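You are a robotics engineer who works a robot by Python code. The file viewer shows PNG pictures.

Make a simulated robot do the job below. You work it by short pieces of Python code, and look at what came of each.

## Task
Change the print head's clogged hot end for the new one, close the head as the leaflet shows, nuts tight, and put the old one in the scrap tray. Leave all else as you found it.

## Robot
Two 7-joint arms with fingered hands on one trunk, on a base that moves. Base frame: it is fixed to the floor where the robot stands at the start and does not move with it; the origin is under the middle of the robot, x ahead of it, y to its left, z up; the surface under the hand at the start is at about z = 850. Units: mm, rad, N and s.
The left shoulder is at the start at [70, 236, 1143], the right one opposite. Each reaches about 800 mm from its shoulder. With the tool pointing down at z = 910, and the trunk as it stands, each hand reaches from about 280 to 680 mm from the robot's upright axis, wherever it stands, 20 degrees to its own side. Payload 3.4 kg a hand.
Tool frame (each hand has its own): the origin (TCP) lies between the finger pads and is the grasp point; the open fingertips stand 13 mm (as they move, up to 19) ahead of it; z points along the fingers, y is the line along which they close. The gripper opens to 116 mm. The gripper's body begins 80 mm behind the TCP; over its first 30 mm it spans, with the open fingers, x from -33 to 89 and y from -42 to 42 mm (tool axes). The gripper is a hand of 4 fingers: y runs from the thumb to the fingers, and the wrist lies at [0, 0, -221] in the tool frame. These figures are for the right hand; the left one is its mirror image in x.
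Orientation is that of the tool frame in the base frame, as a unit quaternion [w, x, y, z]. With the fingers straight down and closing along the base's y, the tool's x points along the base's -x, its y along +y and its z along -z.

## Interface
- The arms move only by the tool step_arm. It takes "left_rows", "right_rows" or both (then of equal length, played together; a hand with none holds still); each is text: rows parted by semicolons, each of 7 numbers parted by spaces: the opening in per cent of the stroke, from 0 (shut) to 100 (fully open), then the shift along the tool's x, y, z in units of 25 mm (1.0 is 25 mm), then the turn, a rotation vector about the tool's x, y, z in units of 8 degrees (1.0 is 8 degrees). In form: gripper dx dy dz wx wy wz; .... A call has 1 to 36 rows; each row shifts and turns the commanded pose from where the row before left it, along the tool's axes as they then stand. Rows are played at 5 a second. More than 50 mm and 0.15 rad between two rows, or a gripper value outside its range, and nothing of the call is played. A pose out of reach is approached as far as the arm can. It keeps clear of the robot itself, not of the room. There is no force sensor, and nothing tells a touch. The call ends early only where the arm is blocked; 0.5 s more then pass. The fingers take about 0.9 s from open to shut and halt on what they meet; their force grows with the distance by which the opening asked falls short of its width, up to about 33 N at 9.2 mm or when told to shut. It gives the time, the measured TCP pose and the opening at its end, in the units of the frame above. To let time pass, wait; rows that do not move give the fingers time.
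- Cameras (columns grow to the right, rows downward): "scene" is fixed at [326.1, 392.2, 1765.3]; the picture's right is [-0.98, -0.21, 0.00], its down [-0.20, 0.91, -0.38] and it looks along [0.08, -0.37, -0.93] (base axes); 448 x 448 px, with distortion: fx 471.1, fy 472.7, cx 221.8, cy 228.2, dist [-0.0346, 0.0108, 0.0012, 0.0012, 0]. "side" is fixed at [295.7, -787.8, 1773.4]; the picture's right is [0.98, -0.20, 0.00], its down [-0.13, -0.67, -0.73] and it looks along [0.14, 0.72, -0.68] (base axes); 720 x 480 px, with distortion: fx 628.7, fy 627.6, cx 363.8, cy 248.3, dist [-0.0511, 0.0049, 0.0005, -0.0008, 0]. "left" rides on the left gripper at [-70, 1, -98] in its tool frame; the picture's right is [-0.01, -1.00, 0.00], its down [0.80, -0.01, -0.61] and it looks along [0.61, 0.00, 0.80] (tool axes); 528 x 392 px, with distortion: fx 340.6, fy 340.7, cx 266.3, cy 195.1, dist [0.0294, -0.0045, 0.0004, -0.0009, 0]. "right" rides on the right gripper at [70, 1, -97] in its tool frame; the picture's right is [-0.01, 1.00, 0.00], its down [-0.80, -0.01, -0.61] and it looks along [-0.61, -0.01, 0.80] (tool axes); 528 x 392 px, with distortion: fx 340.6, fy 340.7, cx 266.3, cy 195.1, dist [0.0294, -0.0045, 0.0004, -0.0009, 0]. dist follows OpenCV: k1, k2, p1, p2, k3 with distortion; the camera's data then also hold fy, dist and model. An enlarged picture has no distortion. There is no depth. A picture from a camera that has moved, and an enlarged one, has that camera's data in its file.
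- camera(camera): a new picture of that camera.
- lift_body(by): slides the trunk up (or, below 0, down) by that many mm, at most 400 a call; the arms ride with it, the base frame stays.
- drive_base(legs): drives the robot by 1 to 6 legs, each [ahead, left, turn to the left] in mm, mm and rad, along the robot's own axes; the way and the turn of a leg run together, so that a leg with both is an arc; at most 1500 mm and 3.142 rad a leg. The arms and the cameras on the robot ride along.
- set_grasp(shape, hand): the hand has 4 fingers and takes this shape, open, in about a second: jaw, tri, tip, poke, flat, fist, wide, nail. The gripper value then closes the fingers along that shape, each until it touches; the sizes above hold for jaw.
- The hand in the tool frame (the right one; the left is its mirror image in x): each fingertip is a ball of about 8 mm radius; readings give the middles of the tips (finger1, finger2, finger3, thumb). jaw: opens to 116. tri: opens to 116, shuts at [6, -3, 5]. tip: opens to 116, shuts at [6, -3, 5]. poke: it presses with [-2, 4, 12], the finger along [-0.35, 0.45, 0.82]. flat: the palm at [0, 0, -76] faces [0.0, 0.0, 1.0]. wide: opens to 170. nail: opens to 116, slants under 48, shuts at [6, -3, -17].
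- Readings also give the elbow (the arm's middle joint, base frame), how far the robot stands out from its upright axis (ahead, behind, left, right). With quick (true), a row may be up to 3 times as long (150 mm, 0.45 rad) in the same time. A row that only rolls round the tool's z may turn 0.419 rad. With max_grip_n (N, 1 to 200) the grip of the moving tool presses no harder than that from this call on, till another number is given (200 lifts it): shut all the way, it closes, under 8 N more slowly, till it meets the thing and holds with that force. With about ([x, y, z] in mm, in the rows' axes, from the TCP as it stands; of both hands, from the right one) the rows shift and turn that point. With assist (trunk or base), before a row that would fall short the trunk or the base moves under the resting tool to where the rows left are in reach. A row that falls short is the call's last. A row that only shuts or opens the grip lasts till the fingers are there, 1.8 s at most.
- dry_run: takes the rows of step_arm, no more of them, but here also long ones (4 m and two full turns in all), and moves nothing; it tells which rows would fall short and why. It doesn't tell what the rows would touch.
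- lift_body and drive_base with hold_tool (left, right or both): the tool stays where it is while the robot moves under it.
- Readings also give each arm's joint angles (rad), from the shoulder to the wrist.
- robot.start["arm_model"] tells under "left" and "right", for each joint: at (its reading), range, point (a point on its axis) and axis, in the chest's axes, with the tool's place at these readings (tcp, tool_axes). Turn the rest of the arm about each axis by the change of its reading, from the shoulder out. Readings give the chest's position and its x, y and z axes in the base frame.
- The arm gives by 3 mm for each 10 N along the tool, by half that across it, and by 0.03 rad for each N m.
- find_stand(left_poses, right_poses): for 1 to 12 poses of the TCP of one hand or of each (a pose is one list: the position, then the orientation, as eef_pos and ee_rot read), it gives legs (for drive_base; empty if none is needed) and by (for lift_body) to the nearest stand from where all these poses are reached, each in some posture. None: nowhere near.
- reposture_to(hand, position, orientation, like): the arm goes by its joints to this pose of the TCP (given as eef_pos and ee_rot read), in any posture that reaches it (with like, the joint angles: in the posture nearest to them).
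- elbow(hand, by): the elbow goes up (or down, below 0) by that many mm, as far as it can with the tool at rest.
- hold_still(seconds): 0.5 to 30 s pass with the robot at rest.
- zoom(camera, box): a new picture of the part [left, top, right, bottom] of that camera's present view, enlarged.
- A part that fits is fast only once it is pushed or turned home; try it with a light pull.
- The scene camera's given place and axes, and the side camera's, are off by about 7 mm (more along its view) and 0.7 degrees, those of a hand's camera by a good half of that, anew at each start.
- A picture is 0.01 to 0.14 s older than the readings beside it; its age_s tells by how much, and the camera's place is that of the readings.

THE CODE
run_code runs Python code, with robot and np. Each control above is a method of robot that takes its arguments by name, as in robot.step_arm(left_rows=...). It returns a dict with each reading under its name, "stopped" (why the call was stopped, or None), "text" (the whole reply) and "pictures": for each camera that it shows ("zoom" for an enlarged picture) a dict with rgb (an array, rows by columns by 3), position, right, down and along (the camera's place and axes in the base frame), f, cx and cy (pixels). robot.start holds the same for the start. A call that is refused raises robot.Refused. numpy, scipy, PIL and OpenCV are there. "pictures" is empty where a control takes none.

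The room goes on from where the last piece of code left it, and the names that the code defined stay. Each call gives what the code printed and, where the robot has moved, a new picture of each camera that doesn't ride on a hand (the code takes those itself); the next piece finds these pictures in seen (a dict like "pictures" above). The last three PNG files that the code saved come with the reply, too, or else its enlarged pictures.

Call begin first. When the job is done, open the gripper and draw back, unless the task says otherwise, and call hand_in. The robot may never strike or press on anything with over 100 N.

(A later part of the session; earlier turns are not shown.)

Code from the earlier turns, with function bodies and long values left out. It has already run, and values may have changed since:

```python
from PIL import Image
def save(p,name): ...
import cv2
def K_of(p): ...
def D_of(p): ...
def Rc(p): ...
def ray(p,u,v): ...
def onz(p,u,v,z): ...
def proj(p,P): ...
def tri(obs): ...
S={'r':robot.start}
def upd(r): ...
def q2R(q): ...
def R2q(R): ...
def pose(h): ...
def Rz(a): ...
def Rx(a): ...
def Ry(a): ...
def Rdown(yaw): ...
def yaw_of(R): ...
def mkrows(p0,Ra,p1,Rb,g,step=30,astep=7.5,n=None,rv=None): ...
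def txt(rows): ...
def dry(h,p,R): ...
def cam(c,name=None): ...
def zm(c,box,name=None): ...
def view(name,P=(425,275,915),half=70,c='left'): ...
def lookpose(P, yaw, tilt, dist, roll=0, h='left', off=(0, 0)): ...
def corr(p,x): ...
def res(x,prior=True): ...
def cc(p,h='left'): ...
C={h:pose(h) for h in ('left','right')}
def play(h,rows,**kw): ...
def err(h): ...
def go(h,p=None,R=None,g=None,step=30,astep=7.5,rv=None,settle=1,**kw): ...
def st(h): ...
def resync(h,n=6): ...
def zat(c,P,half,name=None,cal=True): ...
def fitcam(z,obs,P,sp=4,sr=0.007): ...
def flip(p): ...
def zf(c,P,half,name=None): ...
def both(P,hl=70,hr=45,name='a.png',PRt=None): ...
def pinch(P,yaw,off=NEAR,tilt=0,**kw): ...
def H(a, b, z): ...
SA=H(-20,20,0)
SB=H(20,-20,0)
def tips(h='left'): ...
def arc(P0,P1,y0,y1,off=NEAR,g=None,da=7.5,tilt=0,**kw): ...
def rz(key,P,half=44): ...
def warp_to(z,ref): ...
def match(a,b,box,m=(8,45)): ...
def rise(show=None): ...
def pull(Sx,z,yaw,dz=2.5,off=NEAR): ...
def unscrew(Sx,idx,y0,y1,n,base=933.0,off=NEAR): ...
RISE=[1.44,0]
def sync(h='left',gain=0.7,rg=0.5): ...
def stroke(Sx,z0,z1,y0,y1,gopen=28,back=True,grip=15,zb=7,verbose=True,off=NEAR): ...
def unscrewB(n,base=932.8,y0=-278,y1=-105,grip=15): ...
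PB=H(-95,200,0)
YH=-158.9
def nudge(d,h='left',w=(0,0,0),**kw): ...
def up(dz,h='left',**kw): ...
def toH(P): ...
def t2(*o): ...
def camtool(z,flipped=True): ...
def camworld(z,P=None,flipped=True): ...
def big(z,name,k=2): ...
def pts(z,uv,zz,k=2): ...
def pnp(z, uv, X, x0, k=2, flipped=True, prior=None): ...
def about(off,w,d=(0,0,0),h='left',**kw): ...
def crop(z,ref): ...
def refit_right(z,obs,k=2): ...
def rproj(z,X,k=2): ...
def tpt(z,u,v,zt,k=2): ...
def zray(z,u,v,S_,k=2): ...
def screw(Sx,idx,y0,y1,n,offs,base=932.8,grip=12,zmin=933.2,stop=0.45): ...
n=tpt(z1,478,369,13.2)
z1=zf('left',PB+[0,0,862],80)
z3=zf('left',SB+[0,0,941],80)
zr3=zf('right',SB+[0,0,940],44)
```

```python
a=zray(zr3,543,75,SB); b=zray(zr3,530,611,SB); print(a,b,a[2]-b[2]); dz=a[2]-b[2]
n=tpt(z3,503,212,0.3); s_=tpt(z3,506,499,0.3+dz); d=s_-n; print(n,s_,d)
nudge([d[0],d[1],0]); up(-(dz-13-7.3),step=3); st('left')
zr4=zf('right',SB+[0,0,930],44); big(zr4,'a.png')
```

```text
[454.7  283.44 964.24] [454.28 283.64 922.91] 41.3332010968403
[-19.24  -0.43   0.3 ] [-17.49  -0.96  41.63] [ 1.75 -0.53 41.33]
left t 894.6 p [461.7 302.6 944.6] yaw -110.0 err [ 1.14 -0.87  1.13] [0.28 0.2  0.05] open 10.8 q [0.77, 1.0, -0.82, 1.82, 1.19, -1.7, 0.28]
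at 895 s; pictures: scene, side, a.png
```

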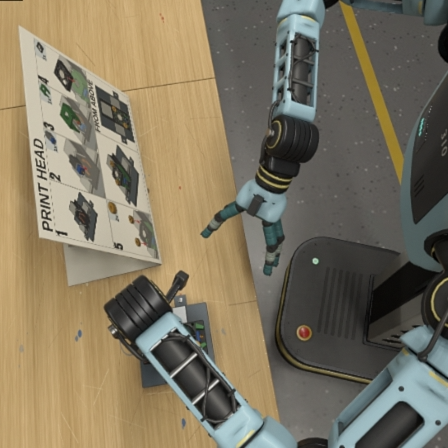

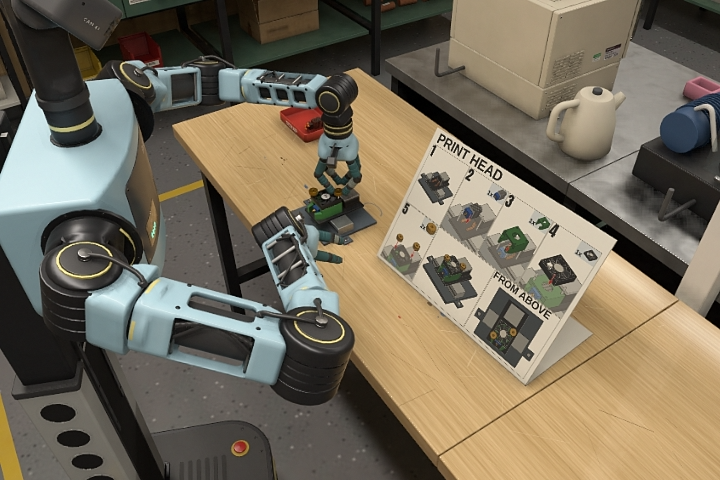

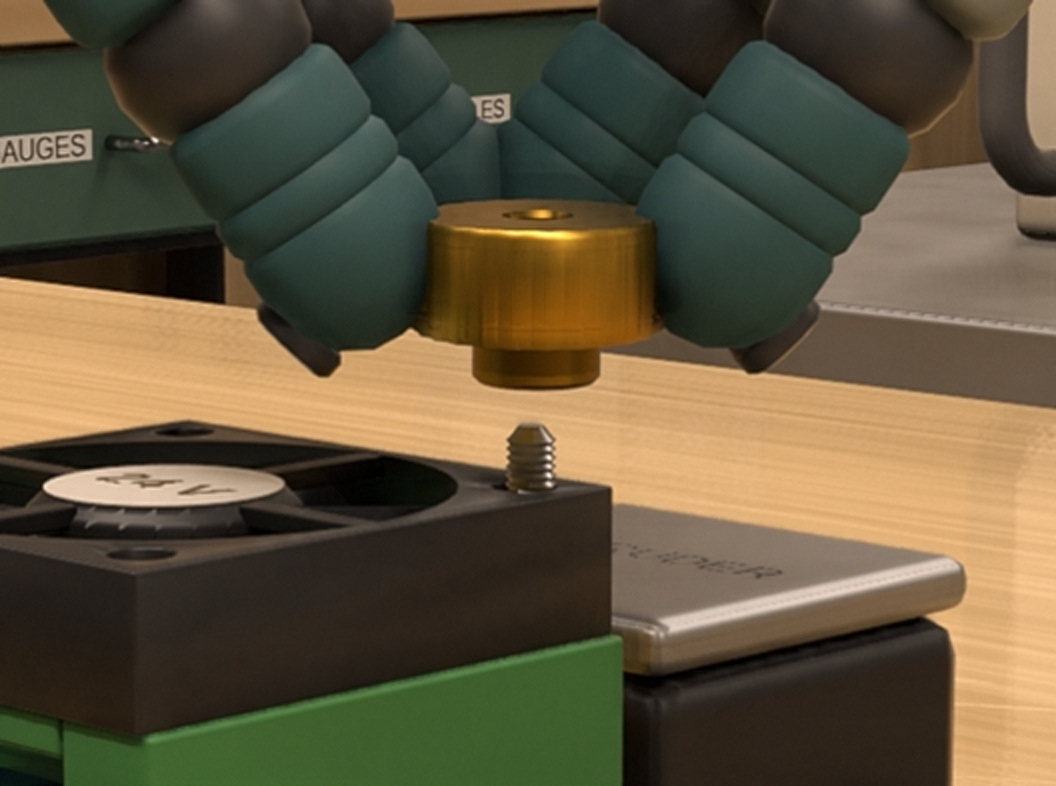

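```python
nudge([-0.2,-0.4,0]); up(-5.7,step=0.8); st('left')
zr5=zf('right',SB+[0,0,930],44); big(zr5,'a.png')
z4=zf('left',SB+[0,0,937],80,'b.png')
```

```text
left t 897.1 p [460.9 303.5 937.8] yaw -110.0 err [0.79 0.08 0.03] [0.25 0.04 0.05] open 10.9 q [0.76, 1.0, -0.82, 1.81, 1.18, -1.68, 0.28]
at 897 s; pictures: scene, side, a.png, b.png
```

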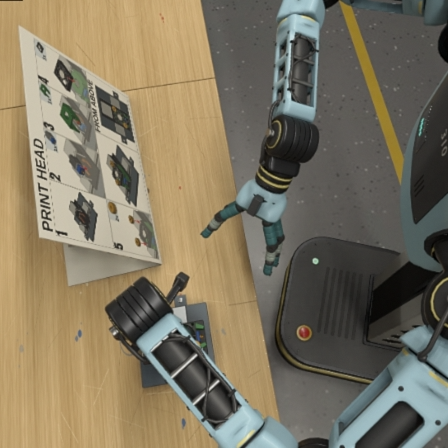

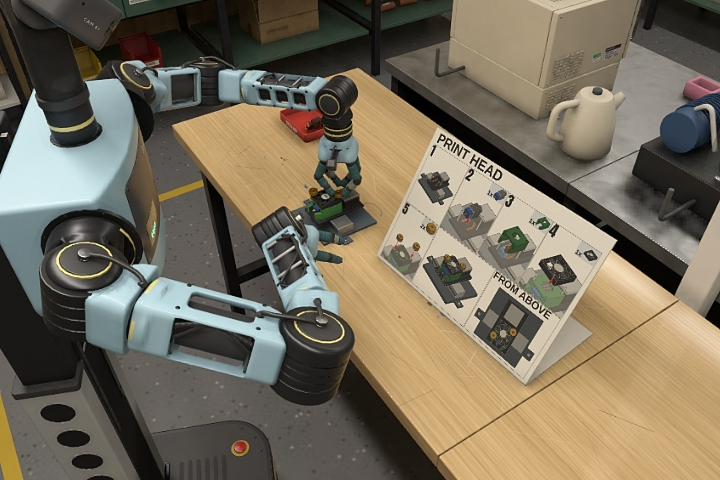

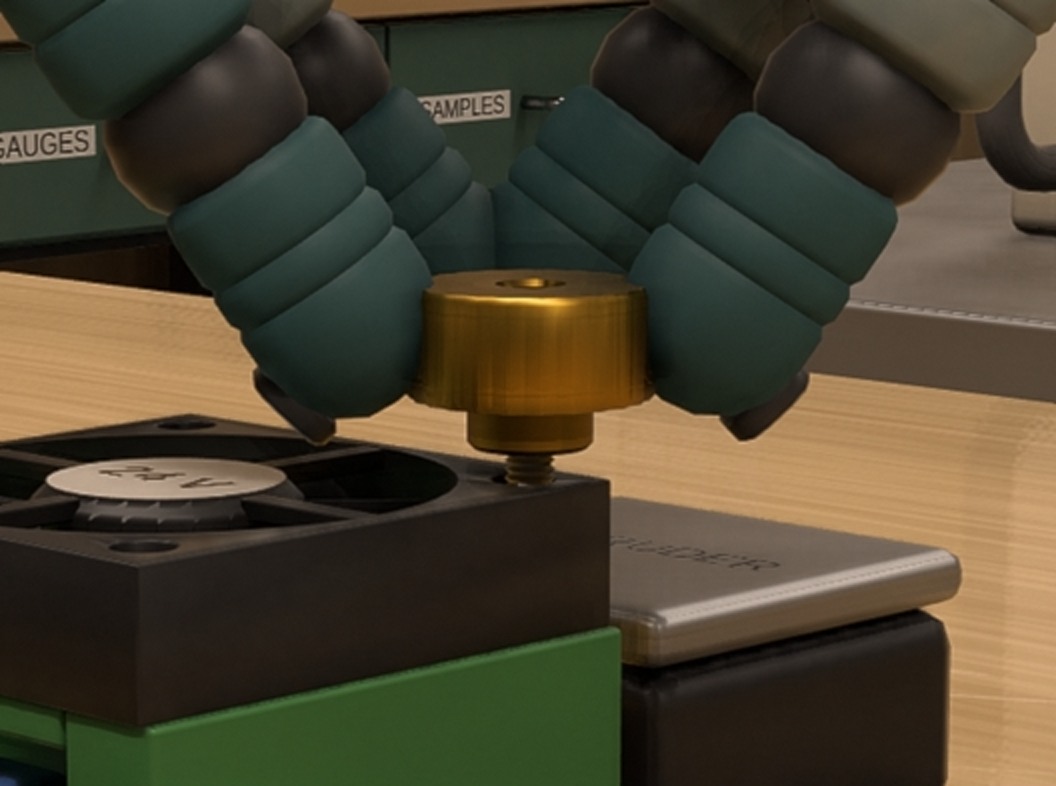

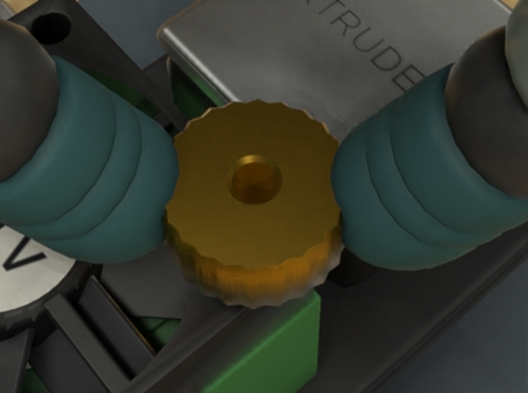

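```python
off=np.array([-19.0,-0.45,4.5]); p,R=C['left']; P0=p+R@off; print(P0)
arc(P0+[0,0,0],P0+[0,0,-0.2],-110,-190,off=off,da=5); st('left')
arc(P0+[0,0,-0.2],P0+[0,0,-0.3],-190,-275,off=off,da=5); st('left'); print(S['r']['left_fingertips'])
Px=P0*[1,1,0]
pinch(P0+[0,0,0.7],-275,off=off)
nn,f=pull(Px,P0[2]+0.7,-275,dz=2.8,off=off)
zr5=zf('right',SB+[0,0,930],44); big(zr5,'b.png')
```

```text
[453.19 285.72 933.27]
left t 900.8 p [471.7 281.4 939. ] yaw 170.0 err [-0.12 -0.58  1.43] [-0.12 -0.1   0.02] open 11.1 q [0.89, 0.97, -0.97, 1.77, 1.21, -1.65, -1.07]
left t 904.6 p [450.4 266.  938.3] yaw 84.6 err [-0.69 -0.83  0.83] [-0.16  0.01 -0.43] open 11.1 q [0.94, 1.01, -1.07, 1.87, 1.25, -1.61, -2.46]
[[-19.2, 14.2, 4.3], [19.2, 5.2, 4.0], [18.6, -6.2, 4.2], [-17.4, -16.3, 4.0]]
   pull: nut 0.2 -3.6 (0.99) back 0.7 -2.8 (1.00) dz 0.4
at 906 s; pictures: scene, side, c.png, b.png
```

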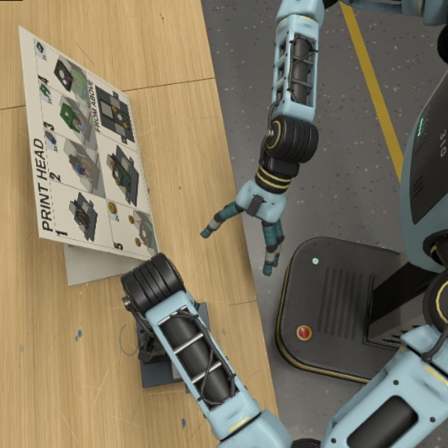

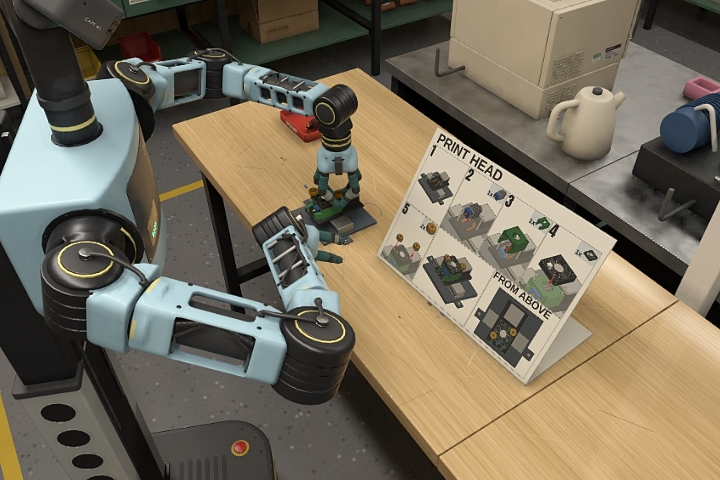

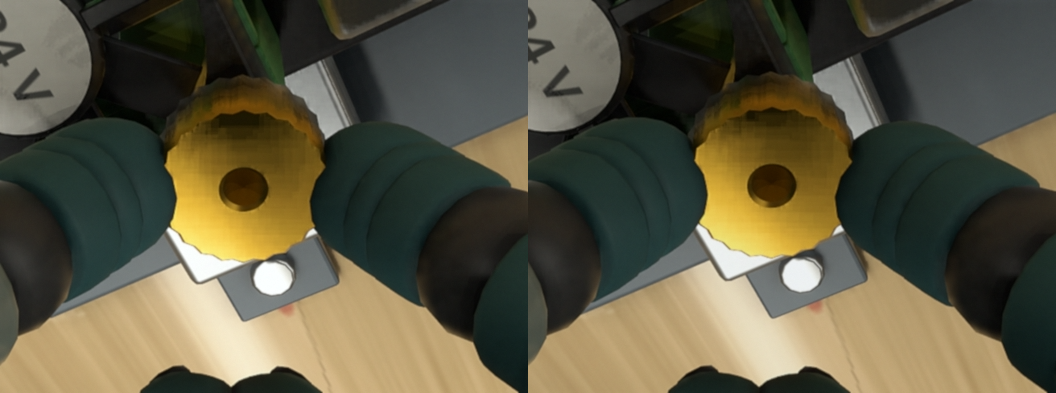

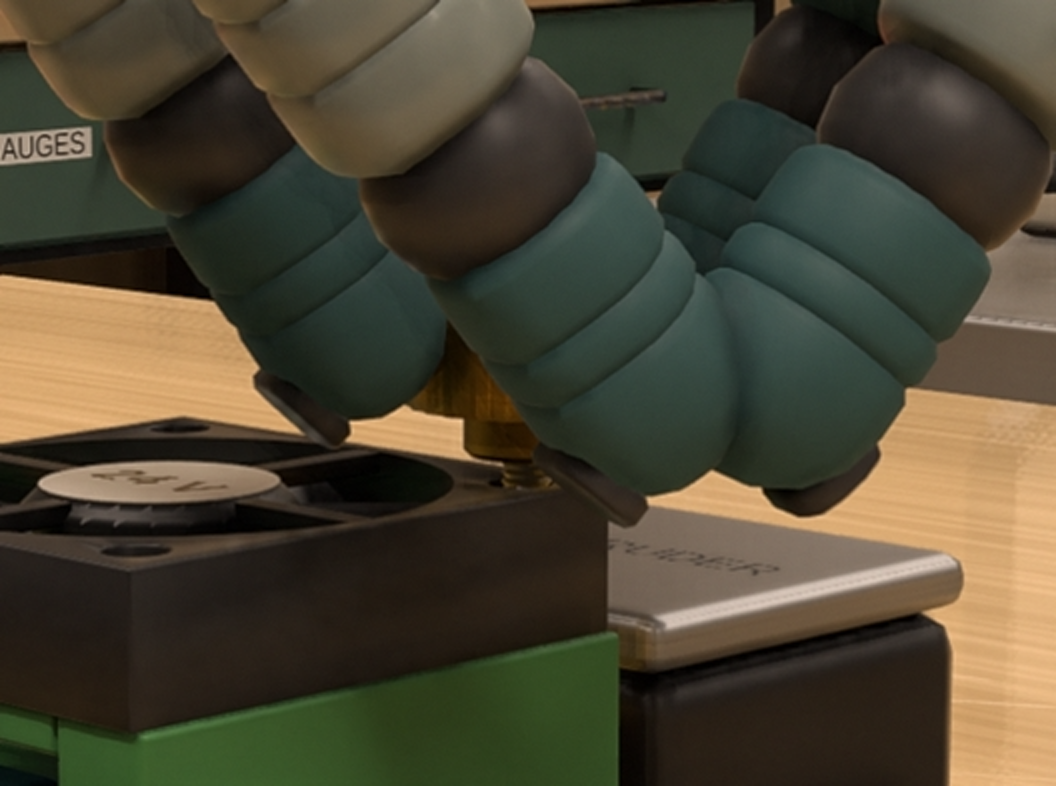

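```python
pinch(P0+[0,0,0.7],-275,off=off)
play('left',[[g,0,0,0,0,0,0] for g in (14,22,28,28)])
SB2=SB+[-0.3,1.0,0]; SA2=SA+[-0.3,0.9,0]
pinch(SB2+[0,0,945],-275); arc(SB2+[0,0,945],SB2+[0,0,944],-275,-105)
RISE[1]=rise('b.png')[1]-0.12
pinch(SB2+[0,0,942],-105)
screw(SB2,1,-105,-275,9,0.12,base=932.5,stop=0.45); print(RISE)
```

```text
rise A 0.49 (0.96) B 2.64 (0.91) fan shift 1.25 1.11 (0.90)
t 924 ea [ 0.02 -2.84  2.5 ] e0 [ 0.52 -0.64 -0.02] ec [ 0.62 -0.74 -0.12] e1 [ 0.4   1.84 -1.12] tips y 15.7 -16.3 15.2 -16.1
rise A 0.50 (0.95) B 2.32 (0.90) fan shift 1.13 1.10 (0.90)
t 942 ea [-1.38 -0.64 -0.32] e0 [-0.58  0.86 -0.2 ] ec [-0.78  0.66 -0.1 ] e1 [ 0.2   1.44 -0.  ] tips y 17.2 -16.6 14.8 -14.8
rise A 0.50 (0.94) B 1.97 (0.93) fan shift 1.26 1.10 (0.90)
t 959 ea [-2.48  0.76  0.1 ] e0 [-0.78  0.06  0.35] ec [-0.78  0.06  0.05] e1 [ 0.5   0.74 -1.25] tips y 15.2 -16.5 15.2 -15.1
rise A 0.51 (0.94) B 1.67 (0.90) fan shift 1.14 1.09 (0.90)
t 976 ea [ 0.82 -1.04  0.55] e0 [-0.08  0.06  0.25] ec [-0.28  0.16  0.25] e1 [-0.3   0.24 -0.95] tips y 19.4 -16.5 14.8 -15.2
rise A 0.49 (0.95) B 1.32 (0.93) fan shift 1.28 1.11 (0.90)
t 994 ea [-1.68  1.06  0.45] e0 [ 0.42 -0.34 -0.4 ] ec [ 0.72 -0.64 -0.1 ] e1 [-0.    0.04 -0.8 ] tips y 15.3 -16.0 15.1 -14.8
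rise A 0.50 (0.93) B 1.00 (0.90) fan shift 1.04 1.07 (0.90)
t 1011 ea [-1.68  2.16 -0.5 ] e0 [-0.58 -0.44 -0.48] ec [-0.68 -0.34 -0.68] e1 [0.4  0.94 0.2 ] tips y 16.2 -17.0 14.9 -15.6
rise A 0.56 (0.95) B 0.67 (0.90) fan shift 1.05 1.23 (0.90)
t 1028 ea [-0.18 -0.24  0.02] e0 [ 0.12 -0.34  0.8 ] ec [ 0.12 -0.44  0.7 ] e1 [ 0.9   0.84 -0.7 ] tips y 17.2 -18.0 14.6 -14.6
rise A 0.50 (0.94) B 0.36 (0.90) fan shift 1.08 1.09 (0.91)
near seat
[np.float32(0.32851657), np.float32(0.23673874)]
at 1036 s; pictures: scene, side, b.png
```

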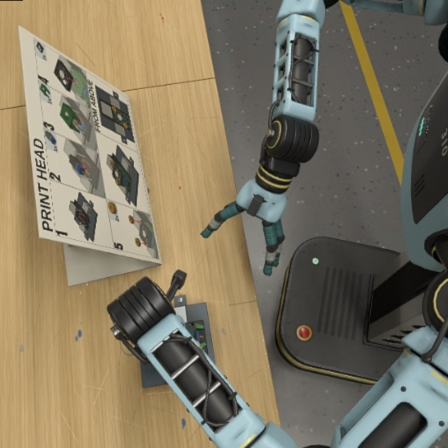

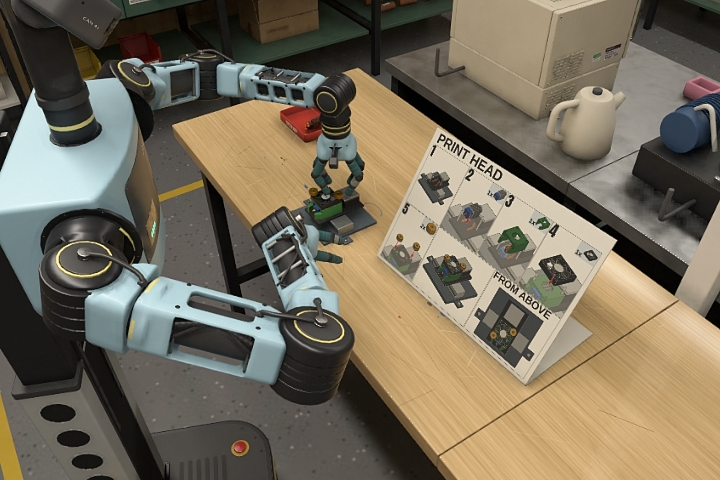

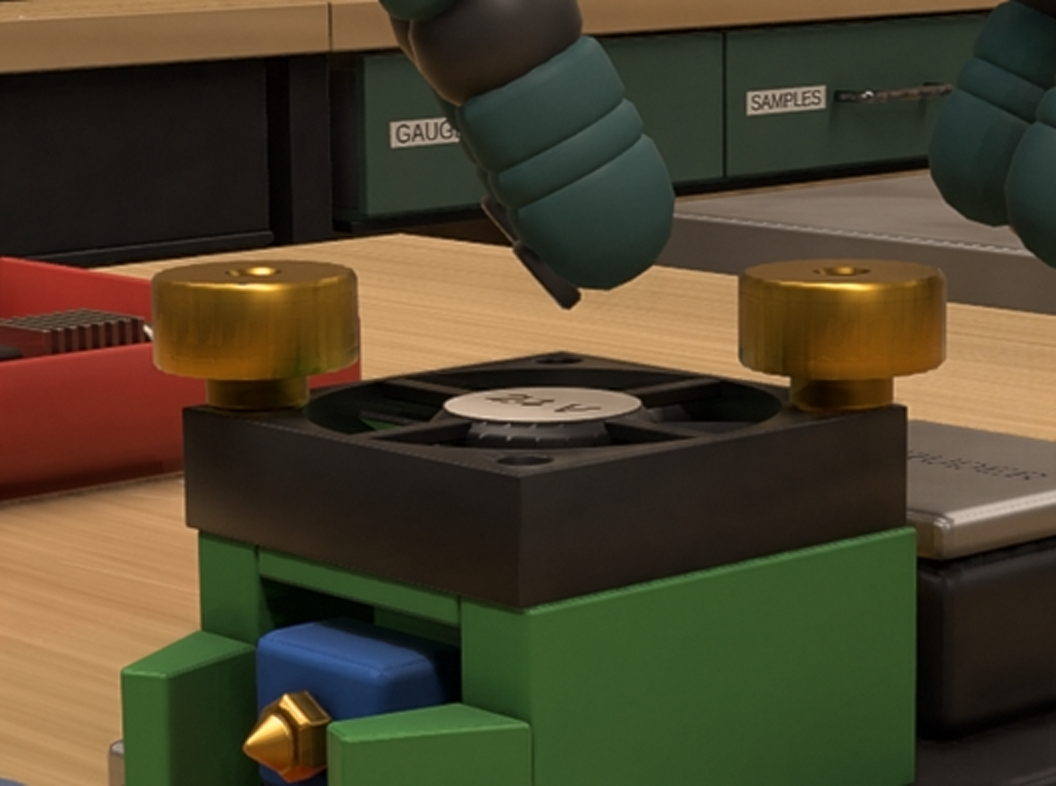

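```python
NB=[222,90,334,190]
def nutimg():
    z=zm('left',NB); return camtool(z,flipped=False)
def polar(z,c,rs,zt):
    th=np.radians(np.arange(0,360,1.0))
    P=np.stack([c[0]+np.outer(rs,np.cos(th)),c[1]+np.outer(rs,np.sin(th)),np.full((len(rs),360),zt)],-1).reshape(-1,3)
    uv=proj(z,P).reshape(len(rs),360,2).astype('f4')
    return cv2.remap(z['rgb'],uv[...,0],uv[...,1],cv2.INTER_LINEAR)
def grip_at(Sx,z0,y0,grip):
    ea=sync(gain=0.85); pinch(Sx+[0,0,z0+3],y0,step=5); sync(gain=0.5); pinch(Sx+[0,0,z0],y0,step=5); e0=err('left')[0]
    if np.linalg.norm(e0)>1.4: sync(gain=0.5); pinch(Sx+[0,0,z0],y0,step=5)
    play('left',[[0,0,0,0,0,0,0]]*3,max_grip_n=grip); upd(robot.hold_still(seconds=1)); print('grip',err('left')[0],S['r']['left_fingertips'])
grip_at(SB2,933.0,-105,14)
N=[nutimg()]; ys=[-105]
for y in range(-125,-276,-20):
    arc(SB2+[0,0,933],SB2+[0,0,933],ys[-1],y,da=4); ys.append(y); N.append(nutimg()); e,w=err('left'); t=S['r']['left_fingertips']
    print(y,e,np.degrees(w),t[0],t[3])
def sheet(N,name):
    T=[cv2.resize(n['rgb'],None,fx=.66,fy=.66,interpolation=cv2.INTER_AREA) for n in N]
    while len(T)%3: T.append(T[0]*0)
    Image.fromarray(np.vstack([np.hstack(T[i:i+3]) for i in range(0,len(T),3)])).save(name)
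sheet(N,'a.png')
Image.fromarray(cv2.resize(np.vstack([polar(n,(-19,-0.4),np.arange(8,12,0.2),1.0) for n in N]),None,fx=3,fy=3)).save('b.png')
```

```text
grip [-0.58 -0.24  0.6 ] [[-18.7, 15.7, 5.4], [18.6, 7.9, 2.8], [19.0, -4.1, 2.2], [-18.2, -16.2, 4.3]]
-125 [-0.76  0.65  0.4 ] [-0.21  0.15 -0.23] [-18.7, 15.7, 5.4] [-19.7, -15.4, 3.7]
-145 [-1.72  0.21  0.3 ] [-0.25  0.04  0.28] [-19.4, 15.7, 4.2] [-19.7, -15.4, 3.7]
-165 [-0.81  0.79  0.7 ] [-0.14  0.21  0.17] [-19.4, 15.7, 4.2] [-19.7, -15.4, 3.7]
-185 [-1.39  0.17  0.2 ] [-0.22  0.12  0.07] [-19.7, 15.1, 3.6] [-19.7, -15.4, 3.7]
-205 [0.02 1.44 1.5 ] [ 0.05  0.22 -0.18] [-19.7, 15.1, 3.6] [-18.7, -16.3, 3.9]
-225 [-0.49  2.94  0.3 ] [0.09 0.21 0.18] [-19.7, 15.1, 3.6] [-18.7, -16.3, 3.9]
-245 [-0.99  0.43 -0.2 ] [-0.1   0.06  0.  ] [-19.7, 15.1, 3.6] [-18.8, -14.5, 4.4]
-265 [-0.21  1.24  0.4 ] [-0.01  0.32  0.11] [-19.7, 15.1, 3.6] [-18.8, -14.5, 4.4]
at 1053 s; pictures: scene, side, a.png, b.png
```

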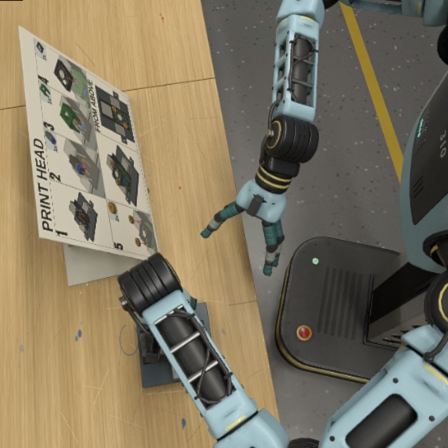

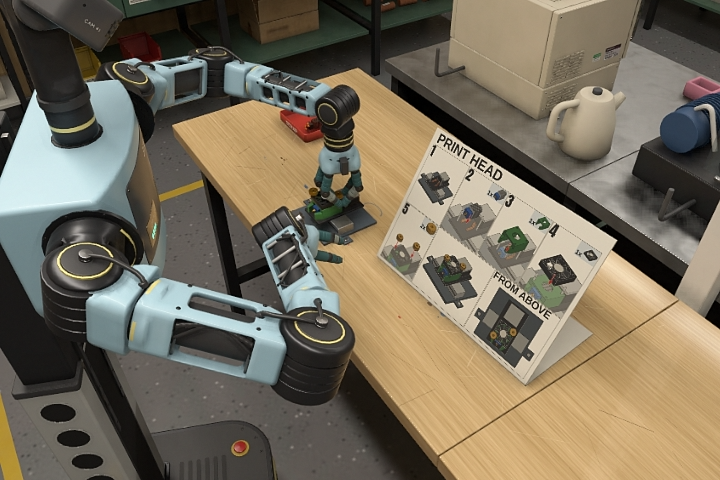

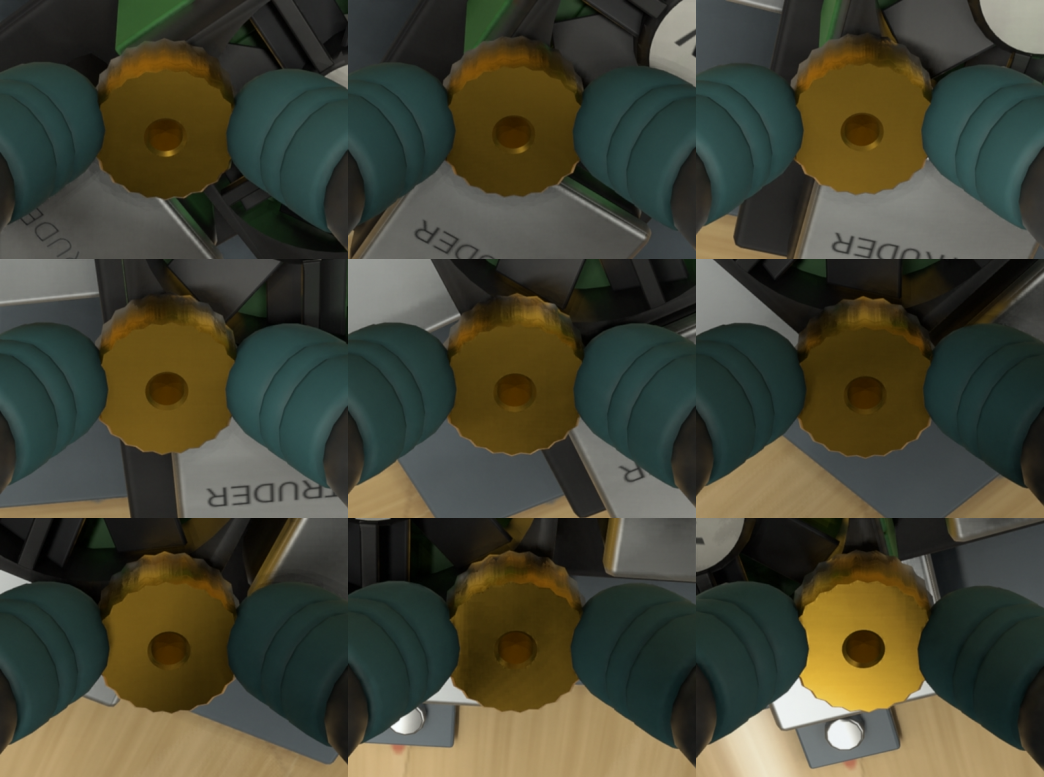

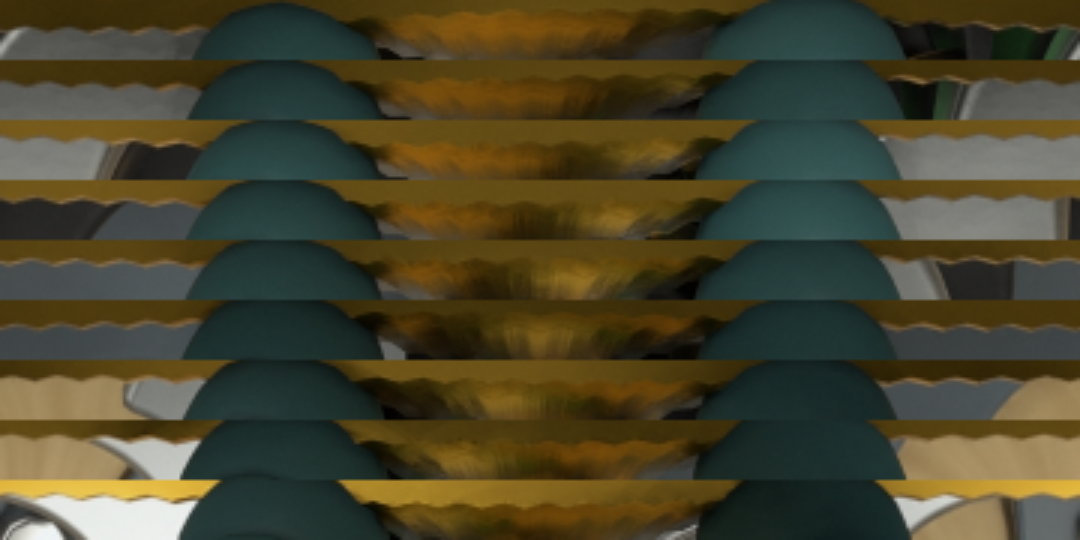

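```python
def phase(n):
    rs=np.arange(8.0,11.6,0.05); im=polar(n,(-19,-0.4),rs,1.0).astype('f4')
    im=cv2.GaussianBlur(im,(0,0),0.8)
    idx=np.arange(-52,53); sub=im[:,idx%360]
    g=np.linalg.norm(np.diff(sub,axis=0),axis=2)**3
    r=(g*rs[:-1,None]).sum(0)/g.sum(0)
    th=np.radians(idx); A=np.stack([np.ones_like(th),th,th**2,th**3,np.cos(24*th),np.sin(24*th)],1)
    w=np.ones(len(th))
    for _ in range(5):
        c=np.linalg.lstsq(A*w[:,None],r*w,rcond=None)[0]; res_=r-A@c; w=1/np.sqrt(1+(res_/0.08)**2)
    return np.degrees(np.arctan2(c[5],c[4]))/24, np.hypot(c[4],c[5])
for y,n in zip(ys,N): print(y,'%.1f %.2f'%phase(n))
```

```text
-105 1.0 0.13
-125 -7.0 0.15
-145 5.4 0.13
-165 3.6 0.14
-185 2.4 0.15
-205 -2.2 0.14
-225 -4.1 0.14
-245 -4.5 0.13
-265 -7.4 0.14
at 1053 s; pictures: none, as the robot has not moved
```

```python
def release(Sx,y1,y0,z=942):
    play('left',[[28,0,0,0,0,0,0]]*2); pinch(Sx+[0,0,z],y1); 
    if y0!=y1: arc(Sx+[0,0,z],Sx+[0,0,z],y1,y0)
release(SB2,-265,-105); rise('b.png')
def tighten(Sx,z,y0,dy,n,grip):
    grip_at(Sx,z,y0,grip); y=y0; ph=phase(nutimg())[0]; tot=0; out=[]
    for i in range(n):
        arc(Sx+[0,0,z],Sx+[0,0,z],y,y-dy,da=2.5); y-=dy
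        im=nutimg(); p2,amp=phase(im); d=(p2-ph+10)%15-10; ph=p2; tot+=dy+d
        e,w=err('left'); out.append(d)
        print('%d slip %.1f (amp %.2f) nut turned %.1f'%(y,-d,amp,tot),e,np.degrees(w))
        if np.linalg.norm(e[:2])>4.5: print('off centre'); break
    save(im,'a.png'); return y
y=tighten(SB2,933.0,-105,5,10,14)
```

```text
rise A 0.48 (0.94) B 0.06 (0.91) fan shift 1.27 1.09 (0.92)
grip [ 1.02  0.86 -0.8 ] [[-18.8, 14.5, 4.2], [18.6, 5.9, 3.9], [18.6, -5.0, 4.0], [-19.4, -15.3, 3.1]]
-110 slip 4.6 (amp 0.13) nut turned 0.4 [-0.46 -0.55  0.3 ] [0.25 0.04 0.05]
-115 slip 2.2 (amp 0.15) nut turned 3.2 [ 0.31  0.59 -0.9 ] [ 0.32 -0.07  0.25]
-120 slip 2.8 (amp 0.14) nut turned 5.4 [-0.76  2.25  0.1 ] [0.3  0.17 0.26]
-125 slip -0.6 (amp 0.15) nut turned 10.9 [-0.36  0.55 -0.5 ] [0.2  0.11 0.18]
-130 slip -1.0 (amp 0.14) nut turned 16.9 [-0.07  0.95 -0.1 ] [0.01 0.26 0.16]
-135 slip 0.5 (amp 0.14) nut turned 21.5 [-0.09 -0.63 -1.2 ] [-0.06 -0.15  0.18]
-140 slip 0.7 (amp 0.14) nut turned 25.8 [-0.41 -0.3   0.2 ] [-0.11 -0.04  0.5 ]
-145 slip 1.0 (amp 0.14) nut turned 29.8 [-1.52  0.11 -0.5 ] [-0.    0.    0.02]
-150 slip 0.1 (amp 0.15) nut turned 34.7 [ 0.59 -0.39 -1.2 ] [-0.25  0.05  0.13]
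-155 slip 0.7 (amp 0.15) nut turned 39.0 [-0.18  0.88 -1.4 ] [0.17 0.27 0.41]
at 1072 s; pictures: scene, side, b.png, a.png
```

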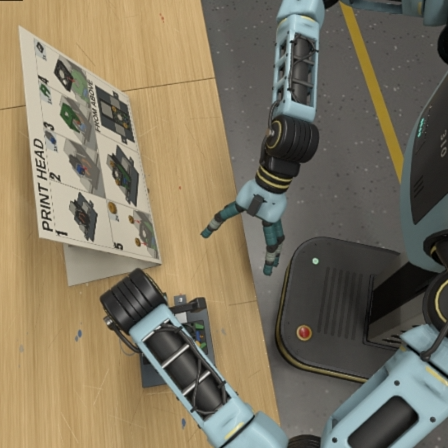

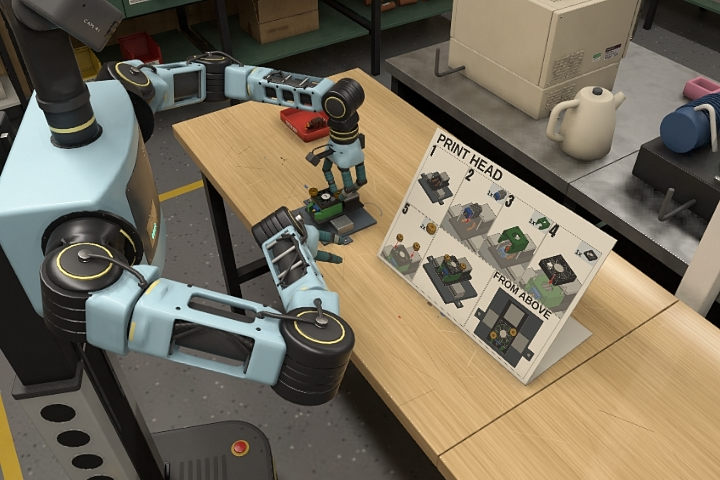

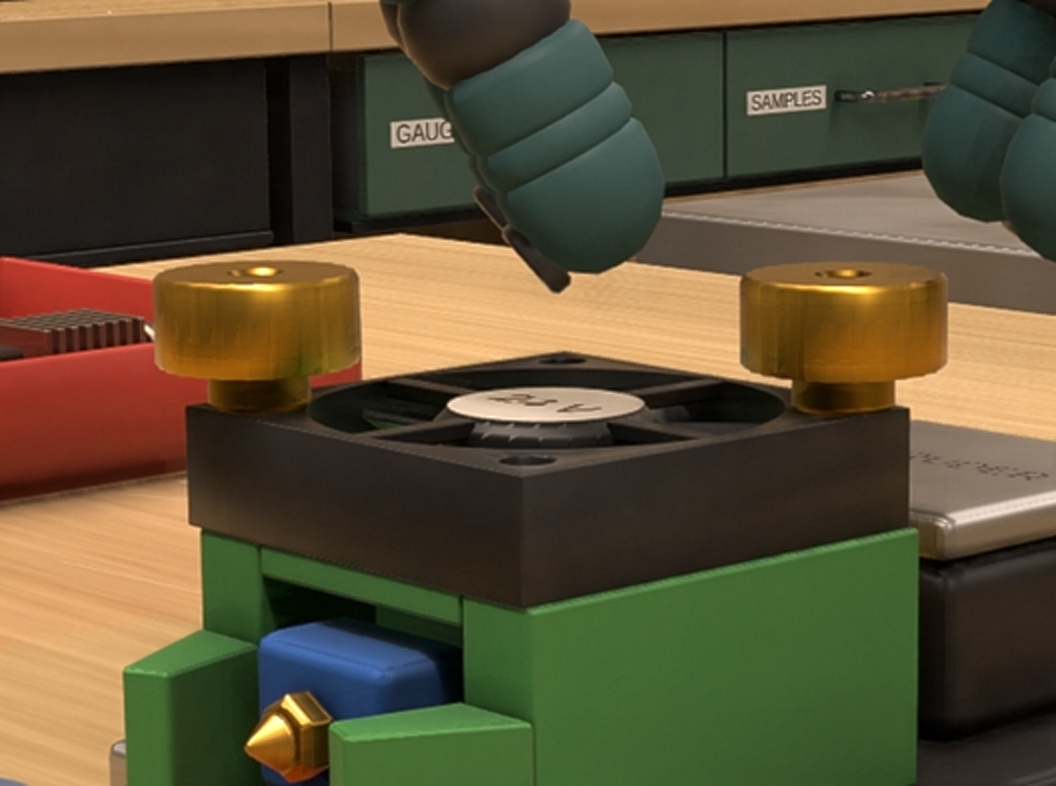

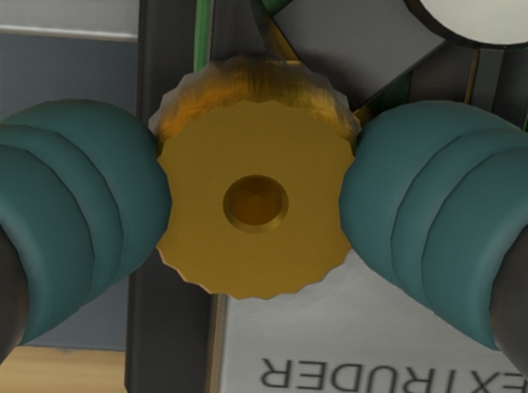

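```python
def turn_on(Sx,z,y,dy,n,stall=4):
    ph=phase(nutimg())[0]; tot=0; out=[]
    for i in range(n):
        arc(Sx+[0,0,z],Sx+[0,0,z],y,y-dy,da=2.5); y-=dy
        im=nutimg(); p2,amp=phase(im); d=(p2-ph+10)%15-10; ph=p2; tot+=dy+d
        e,w=err('left'); out.append(dy+d)
        print('%d slip %.1f (amp %.2f) nut turned %.1f'%(y,-d,amp,tot),e,np.degrees(w))
        if np.linalg.norm(e[:2])>4.5: print('off centre'); break
        if len(out)>=stall and sum(out[-stall:])<0.2*dy*stall: print('stalled'); break
    save(im,'a.png'); return y
y=turn_on(SB2,933.0,y,5,24)
```

```text
-160 slip 0.1 (amp 0.15) nut turned 4.9 [ 0.49  0.01 -0.2 ] [ 0.13 -0.09  0.15]
-165 slip 0.7 (amp 0.14) nut turned 9.1 [-0.71  0.89 -1.1 ] [0.11 0.01 0.29]
-170 slip 3.4 (amp 0.15) nut turned 10.7 [-0.07  0.31 -0.1 ] [-0.12  0.1   0.21]
-175 slip -3.2 (amp 0.06) nut turned 18.9 [-2.29  0.75 -0.2 ] [-0.12  0.22  0.39]
-180 slip 1.1 (amp 0.06) nut turned 22.8 [-2.26  1.81  0.1 ] [-0.23  0.23  0.  ]
-185 slip 5.0 (amp 0.15) nut turned 22.9 [-0.29  0.07  0.2 ] [-0.    0.    0.19]
-190 slip 4.7 (amp 0.12) nut turned 23.1 [ 0.23  0.21 -0.2 ] [-0.11  0.01  0.36]
-195 slip 4.4 (amp 0.09) nut turned 23.7 [-1.31 -0.27  1.  ] [0.26 0.2  0.18]
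-200 slip 2.8 (amp 0.07) nut turned 25.9 [ 0.29  0.81 -1.8 ] [0.15 0.21 0.3 ]
stalled
at 1079 s; pictures: scene, side, a.png
```

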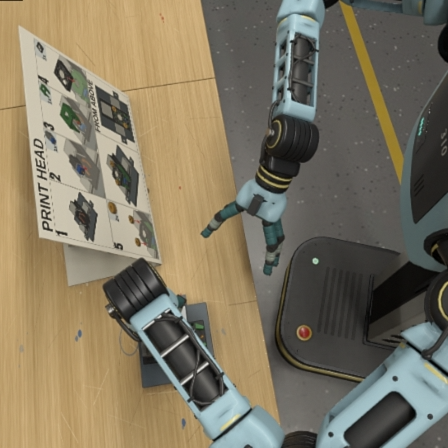

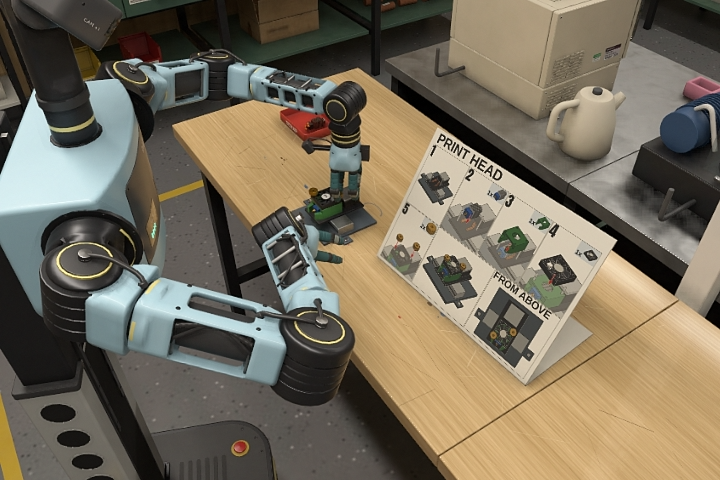

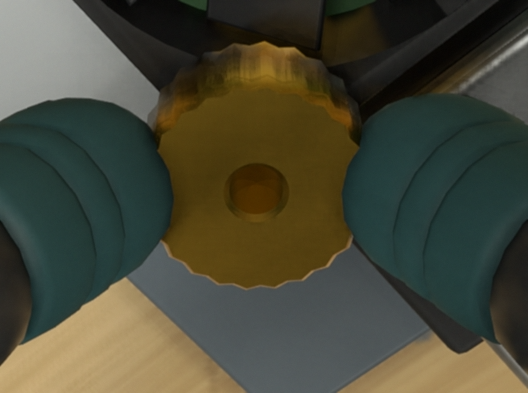

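```python
def phase(n):
    rs=np.arange(8.0,11.6,0.04); im=polar(n,(-19,-0.4),rs,1.0).astype('f4')
    im=cv2.GaussianBlur(im,(0,0),0.7)
    idx=np.arange(-54,55); sub=im[:,idx%360]
    ch=(sub[...,0]-sub[...,2])/(sub[...,0]+sub[...,2]+12)
    a=ch[:8].mean(0); b=ch[-8:].mean(0); m=np.clip((ch-b)/np.maximum(a-b,0.05),0,1)
    r=rs[0]+0.04*(1/(1+np.exp(-(m-0.5)*12))).sum(0)
    th=np.radians(idx); A=np.stack([np.ones_like(th),th,th**2,th**3,np.cos(24*th),np.sin(24*th)],1)
    w0=np.clip((a-b)/0.3,0.05,1); w=w0
    for _ in range(5):
        c=np.linalg.lstsq(A*w[:,None],r*w,rcond=None)[0]; res_=r-A@c; w=w0/np.sqrt(1+(res_/0.08)**2)
    return np.degrees(np.arctan2(c[5],c[4]))/24, np.hypot(c[4],c[5])
print([('%.1f %.2f'%phase(n)) for n in N])
y=turn_on(SB2,933.0,y,5,8,stall=8)
```

```text
['1.2 0.13', '-6.9 0.15', '5.5 0.13', '3.6 0.13', '2.4 0.14', '-2.2 0.14', '-4.0 0.14', '-4.5 0.13', '-4.5 0.12']
-205 slip 6.3 (amp 0.05) nut turned -1.3 [-2.28  2.04  0.  ] [0.02 0.11 0.18]
-210 slip 2.8 (amp 0.12) nut turned 0.9 [-1.51  2.61  0.2 ] [ 0.09  0.33 -0.02]
-215 slip 6.3 (amp 0.10) nut turned -0.4 [ 0.48 -0.09  1.  ] [0.18 0.18 0.09]
-220 slip 5.7 (amp 0.11) nut turned -1.1 [-0.01 -0.18  0.  ] [0.12 0.32 0.27]
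-225 slip 4.9 (amp 0.10) nut turned -1.0 [0.41 0.14 1.3 ] [0.09 0.21 0.33]
-230 slip 1.4 (amp 0.09) nut turned 2.6 [-0.67  1.46  1.2 ] [-0.01  0.26  0.35]
-235 slip 0.3 (amp 0.08) nut turned 7.3 [0.04 1.87 0.9 ] [-0.2   0.11  0.08]
-240 slip 0.3 (amp 0.10) nut turned 12.0 [-0.46  0.56  0.6 ] [0.27 0.24 0.25]
at 1089 s; pictures: scene, side, a.png
```

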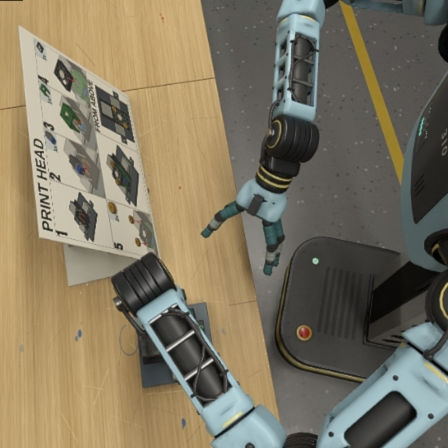

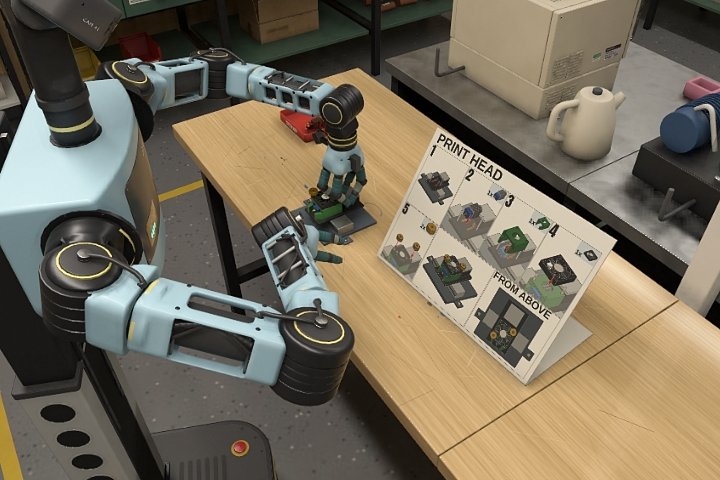

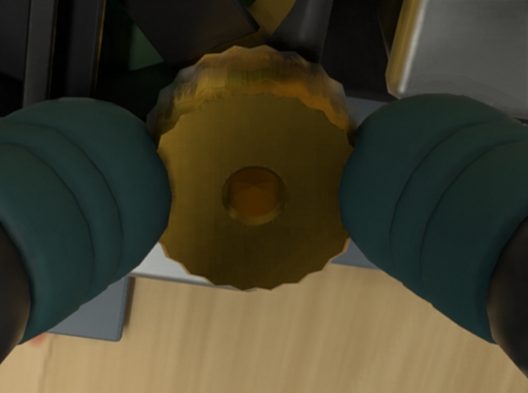

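```python
release(SB2,y,-105); rise('b.png')
pinch(SB2+[0,0,940],-118)
def tighten(Sx,z,y0,dy,n,grip,stall=6):
    grip_at(Sx,z,y0,grip); return turn_on(Sx,z,y0,dy,n,stall)
y=tighten(SB2,933.2,-118,5,10,24,stall=7)
```

```text
rise A 0.49 (0.94) B 0.00 (0.92) fan shift 1.31 1.11 (0.92)
grip [-0.68  1.03 -0.7 ] [[-18.9, 15.0, 3.8], [19.9, 5.0, 4.7], [18.5, -4.5, 4.2], [-19.4, -13.9, 2.5]]
-123 slip 5.1 (amp 0.14) nut turned -0.1 [-0.51 -0.23 -0.1 ] [-0.05 -0.16  0.23]
-128 slip 9.0 (amp 0.02) nut turned -4.1 [ 2.54  2.24 -1.  ] [0.05 0.15 0.21]
-133 slip 1.1 (amp 0.03) nut turned -0.2 [ 0.88  1.11 -0.1 ] [-0.15  0.06  0.03]
-138 slip 5.0 (amp 0.08) nut turned -0.2 [ 0.72  1.5  -0.5 ] [-0.04  0.11  0.09]
-143 slip 4.2 (amp 0.09) nut turned 0.6 [ 0.07  0.57 -0.9 ] [-0.18  0.18  0.45]
-148 slip 0.7 (amp 0.09) nut turned 4.9 [-0.67  0.84  1.4 ] [ 0.2  -0.3   0.27]
-153 slip 0.7 (amp 0.08) nut turned 9.2 [0.21 0.88 0.  ] [ 0.03 -0.11  0.18]
-158 slip 0.2 (amp 0.05) nut turned 14.0 [ 0.42 -0.51  0.2 ] [-0.16  0.2  -0.1 ]
-163 slip 2.5 (amp 0.04) nut turned 16.5 [0.87 2.25 0.1 ] [0.21 0.15 0.25]
-168 slip -0.7 (amp 0.06) nut turned 22.2 [ 0.96  2.66 -0.5 ] [0.09 0.24 0.52]
at 1111 s; pictures: scene, side, b.png, a.png
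```

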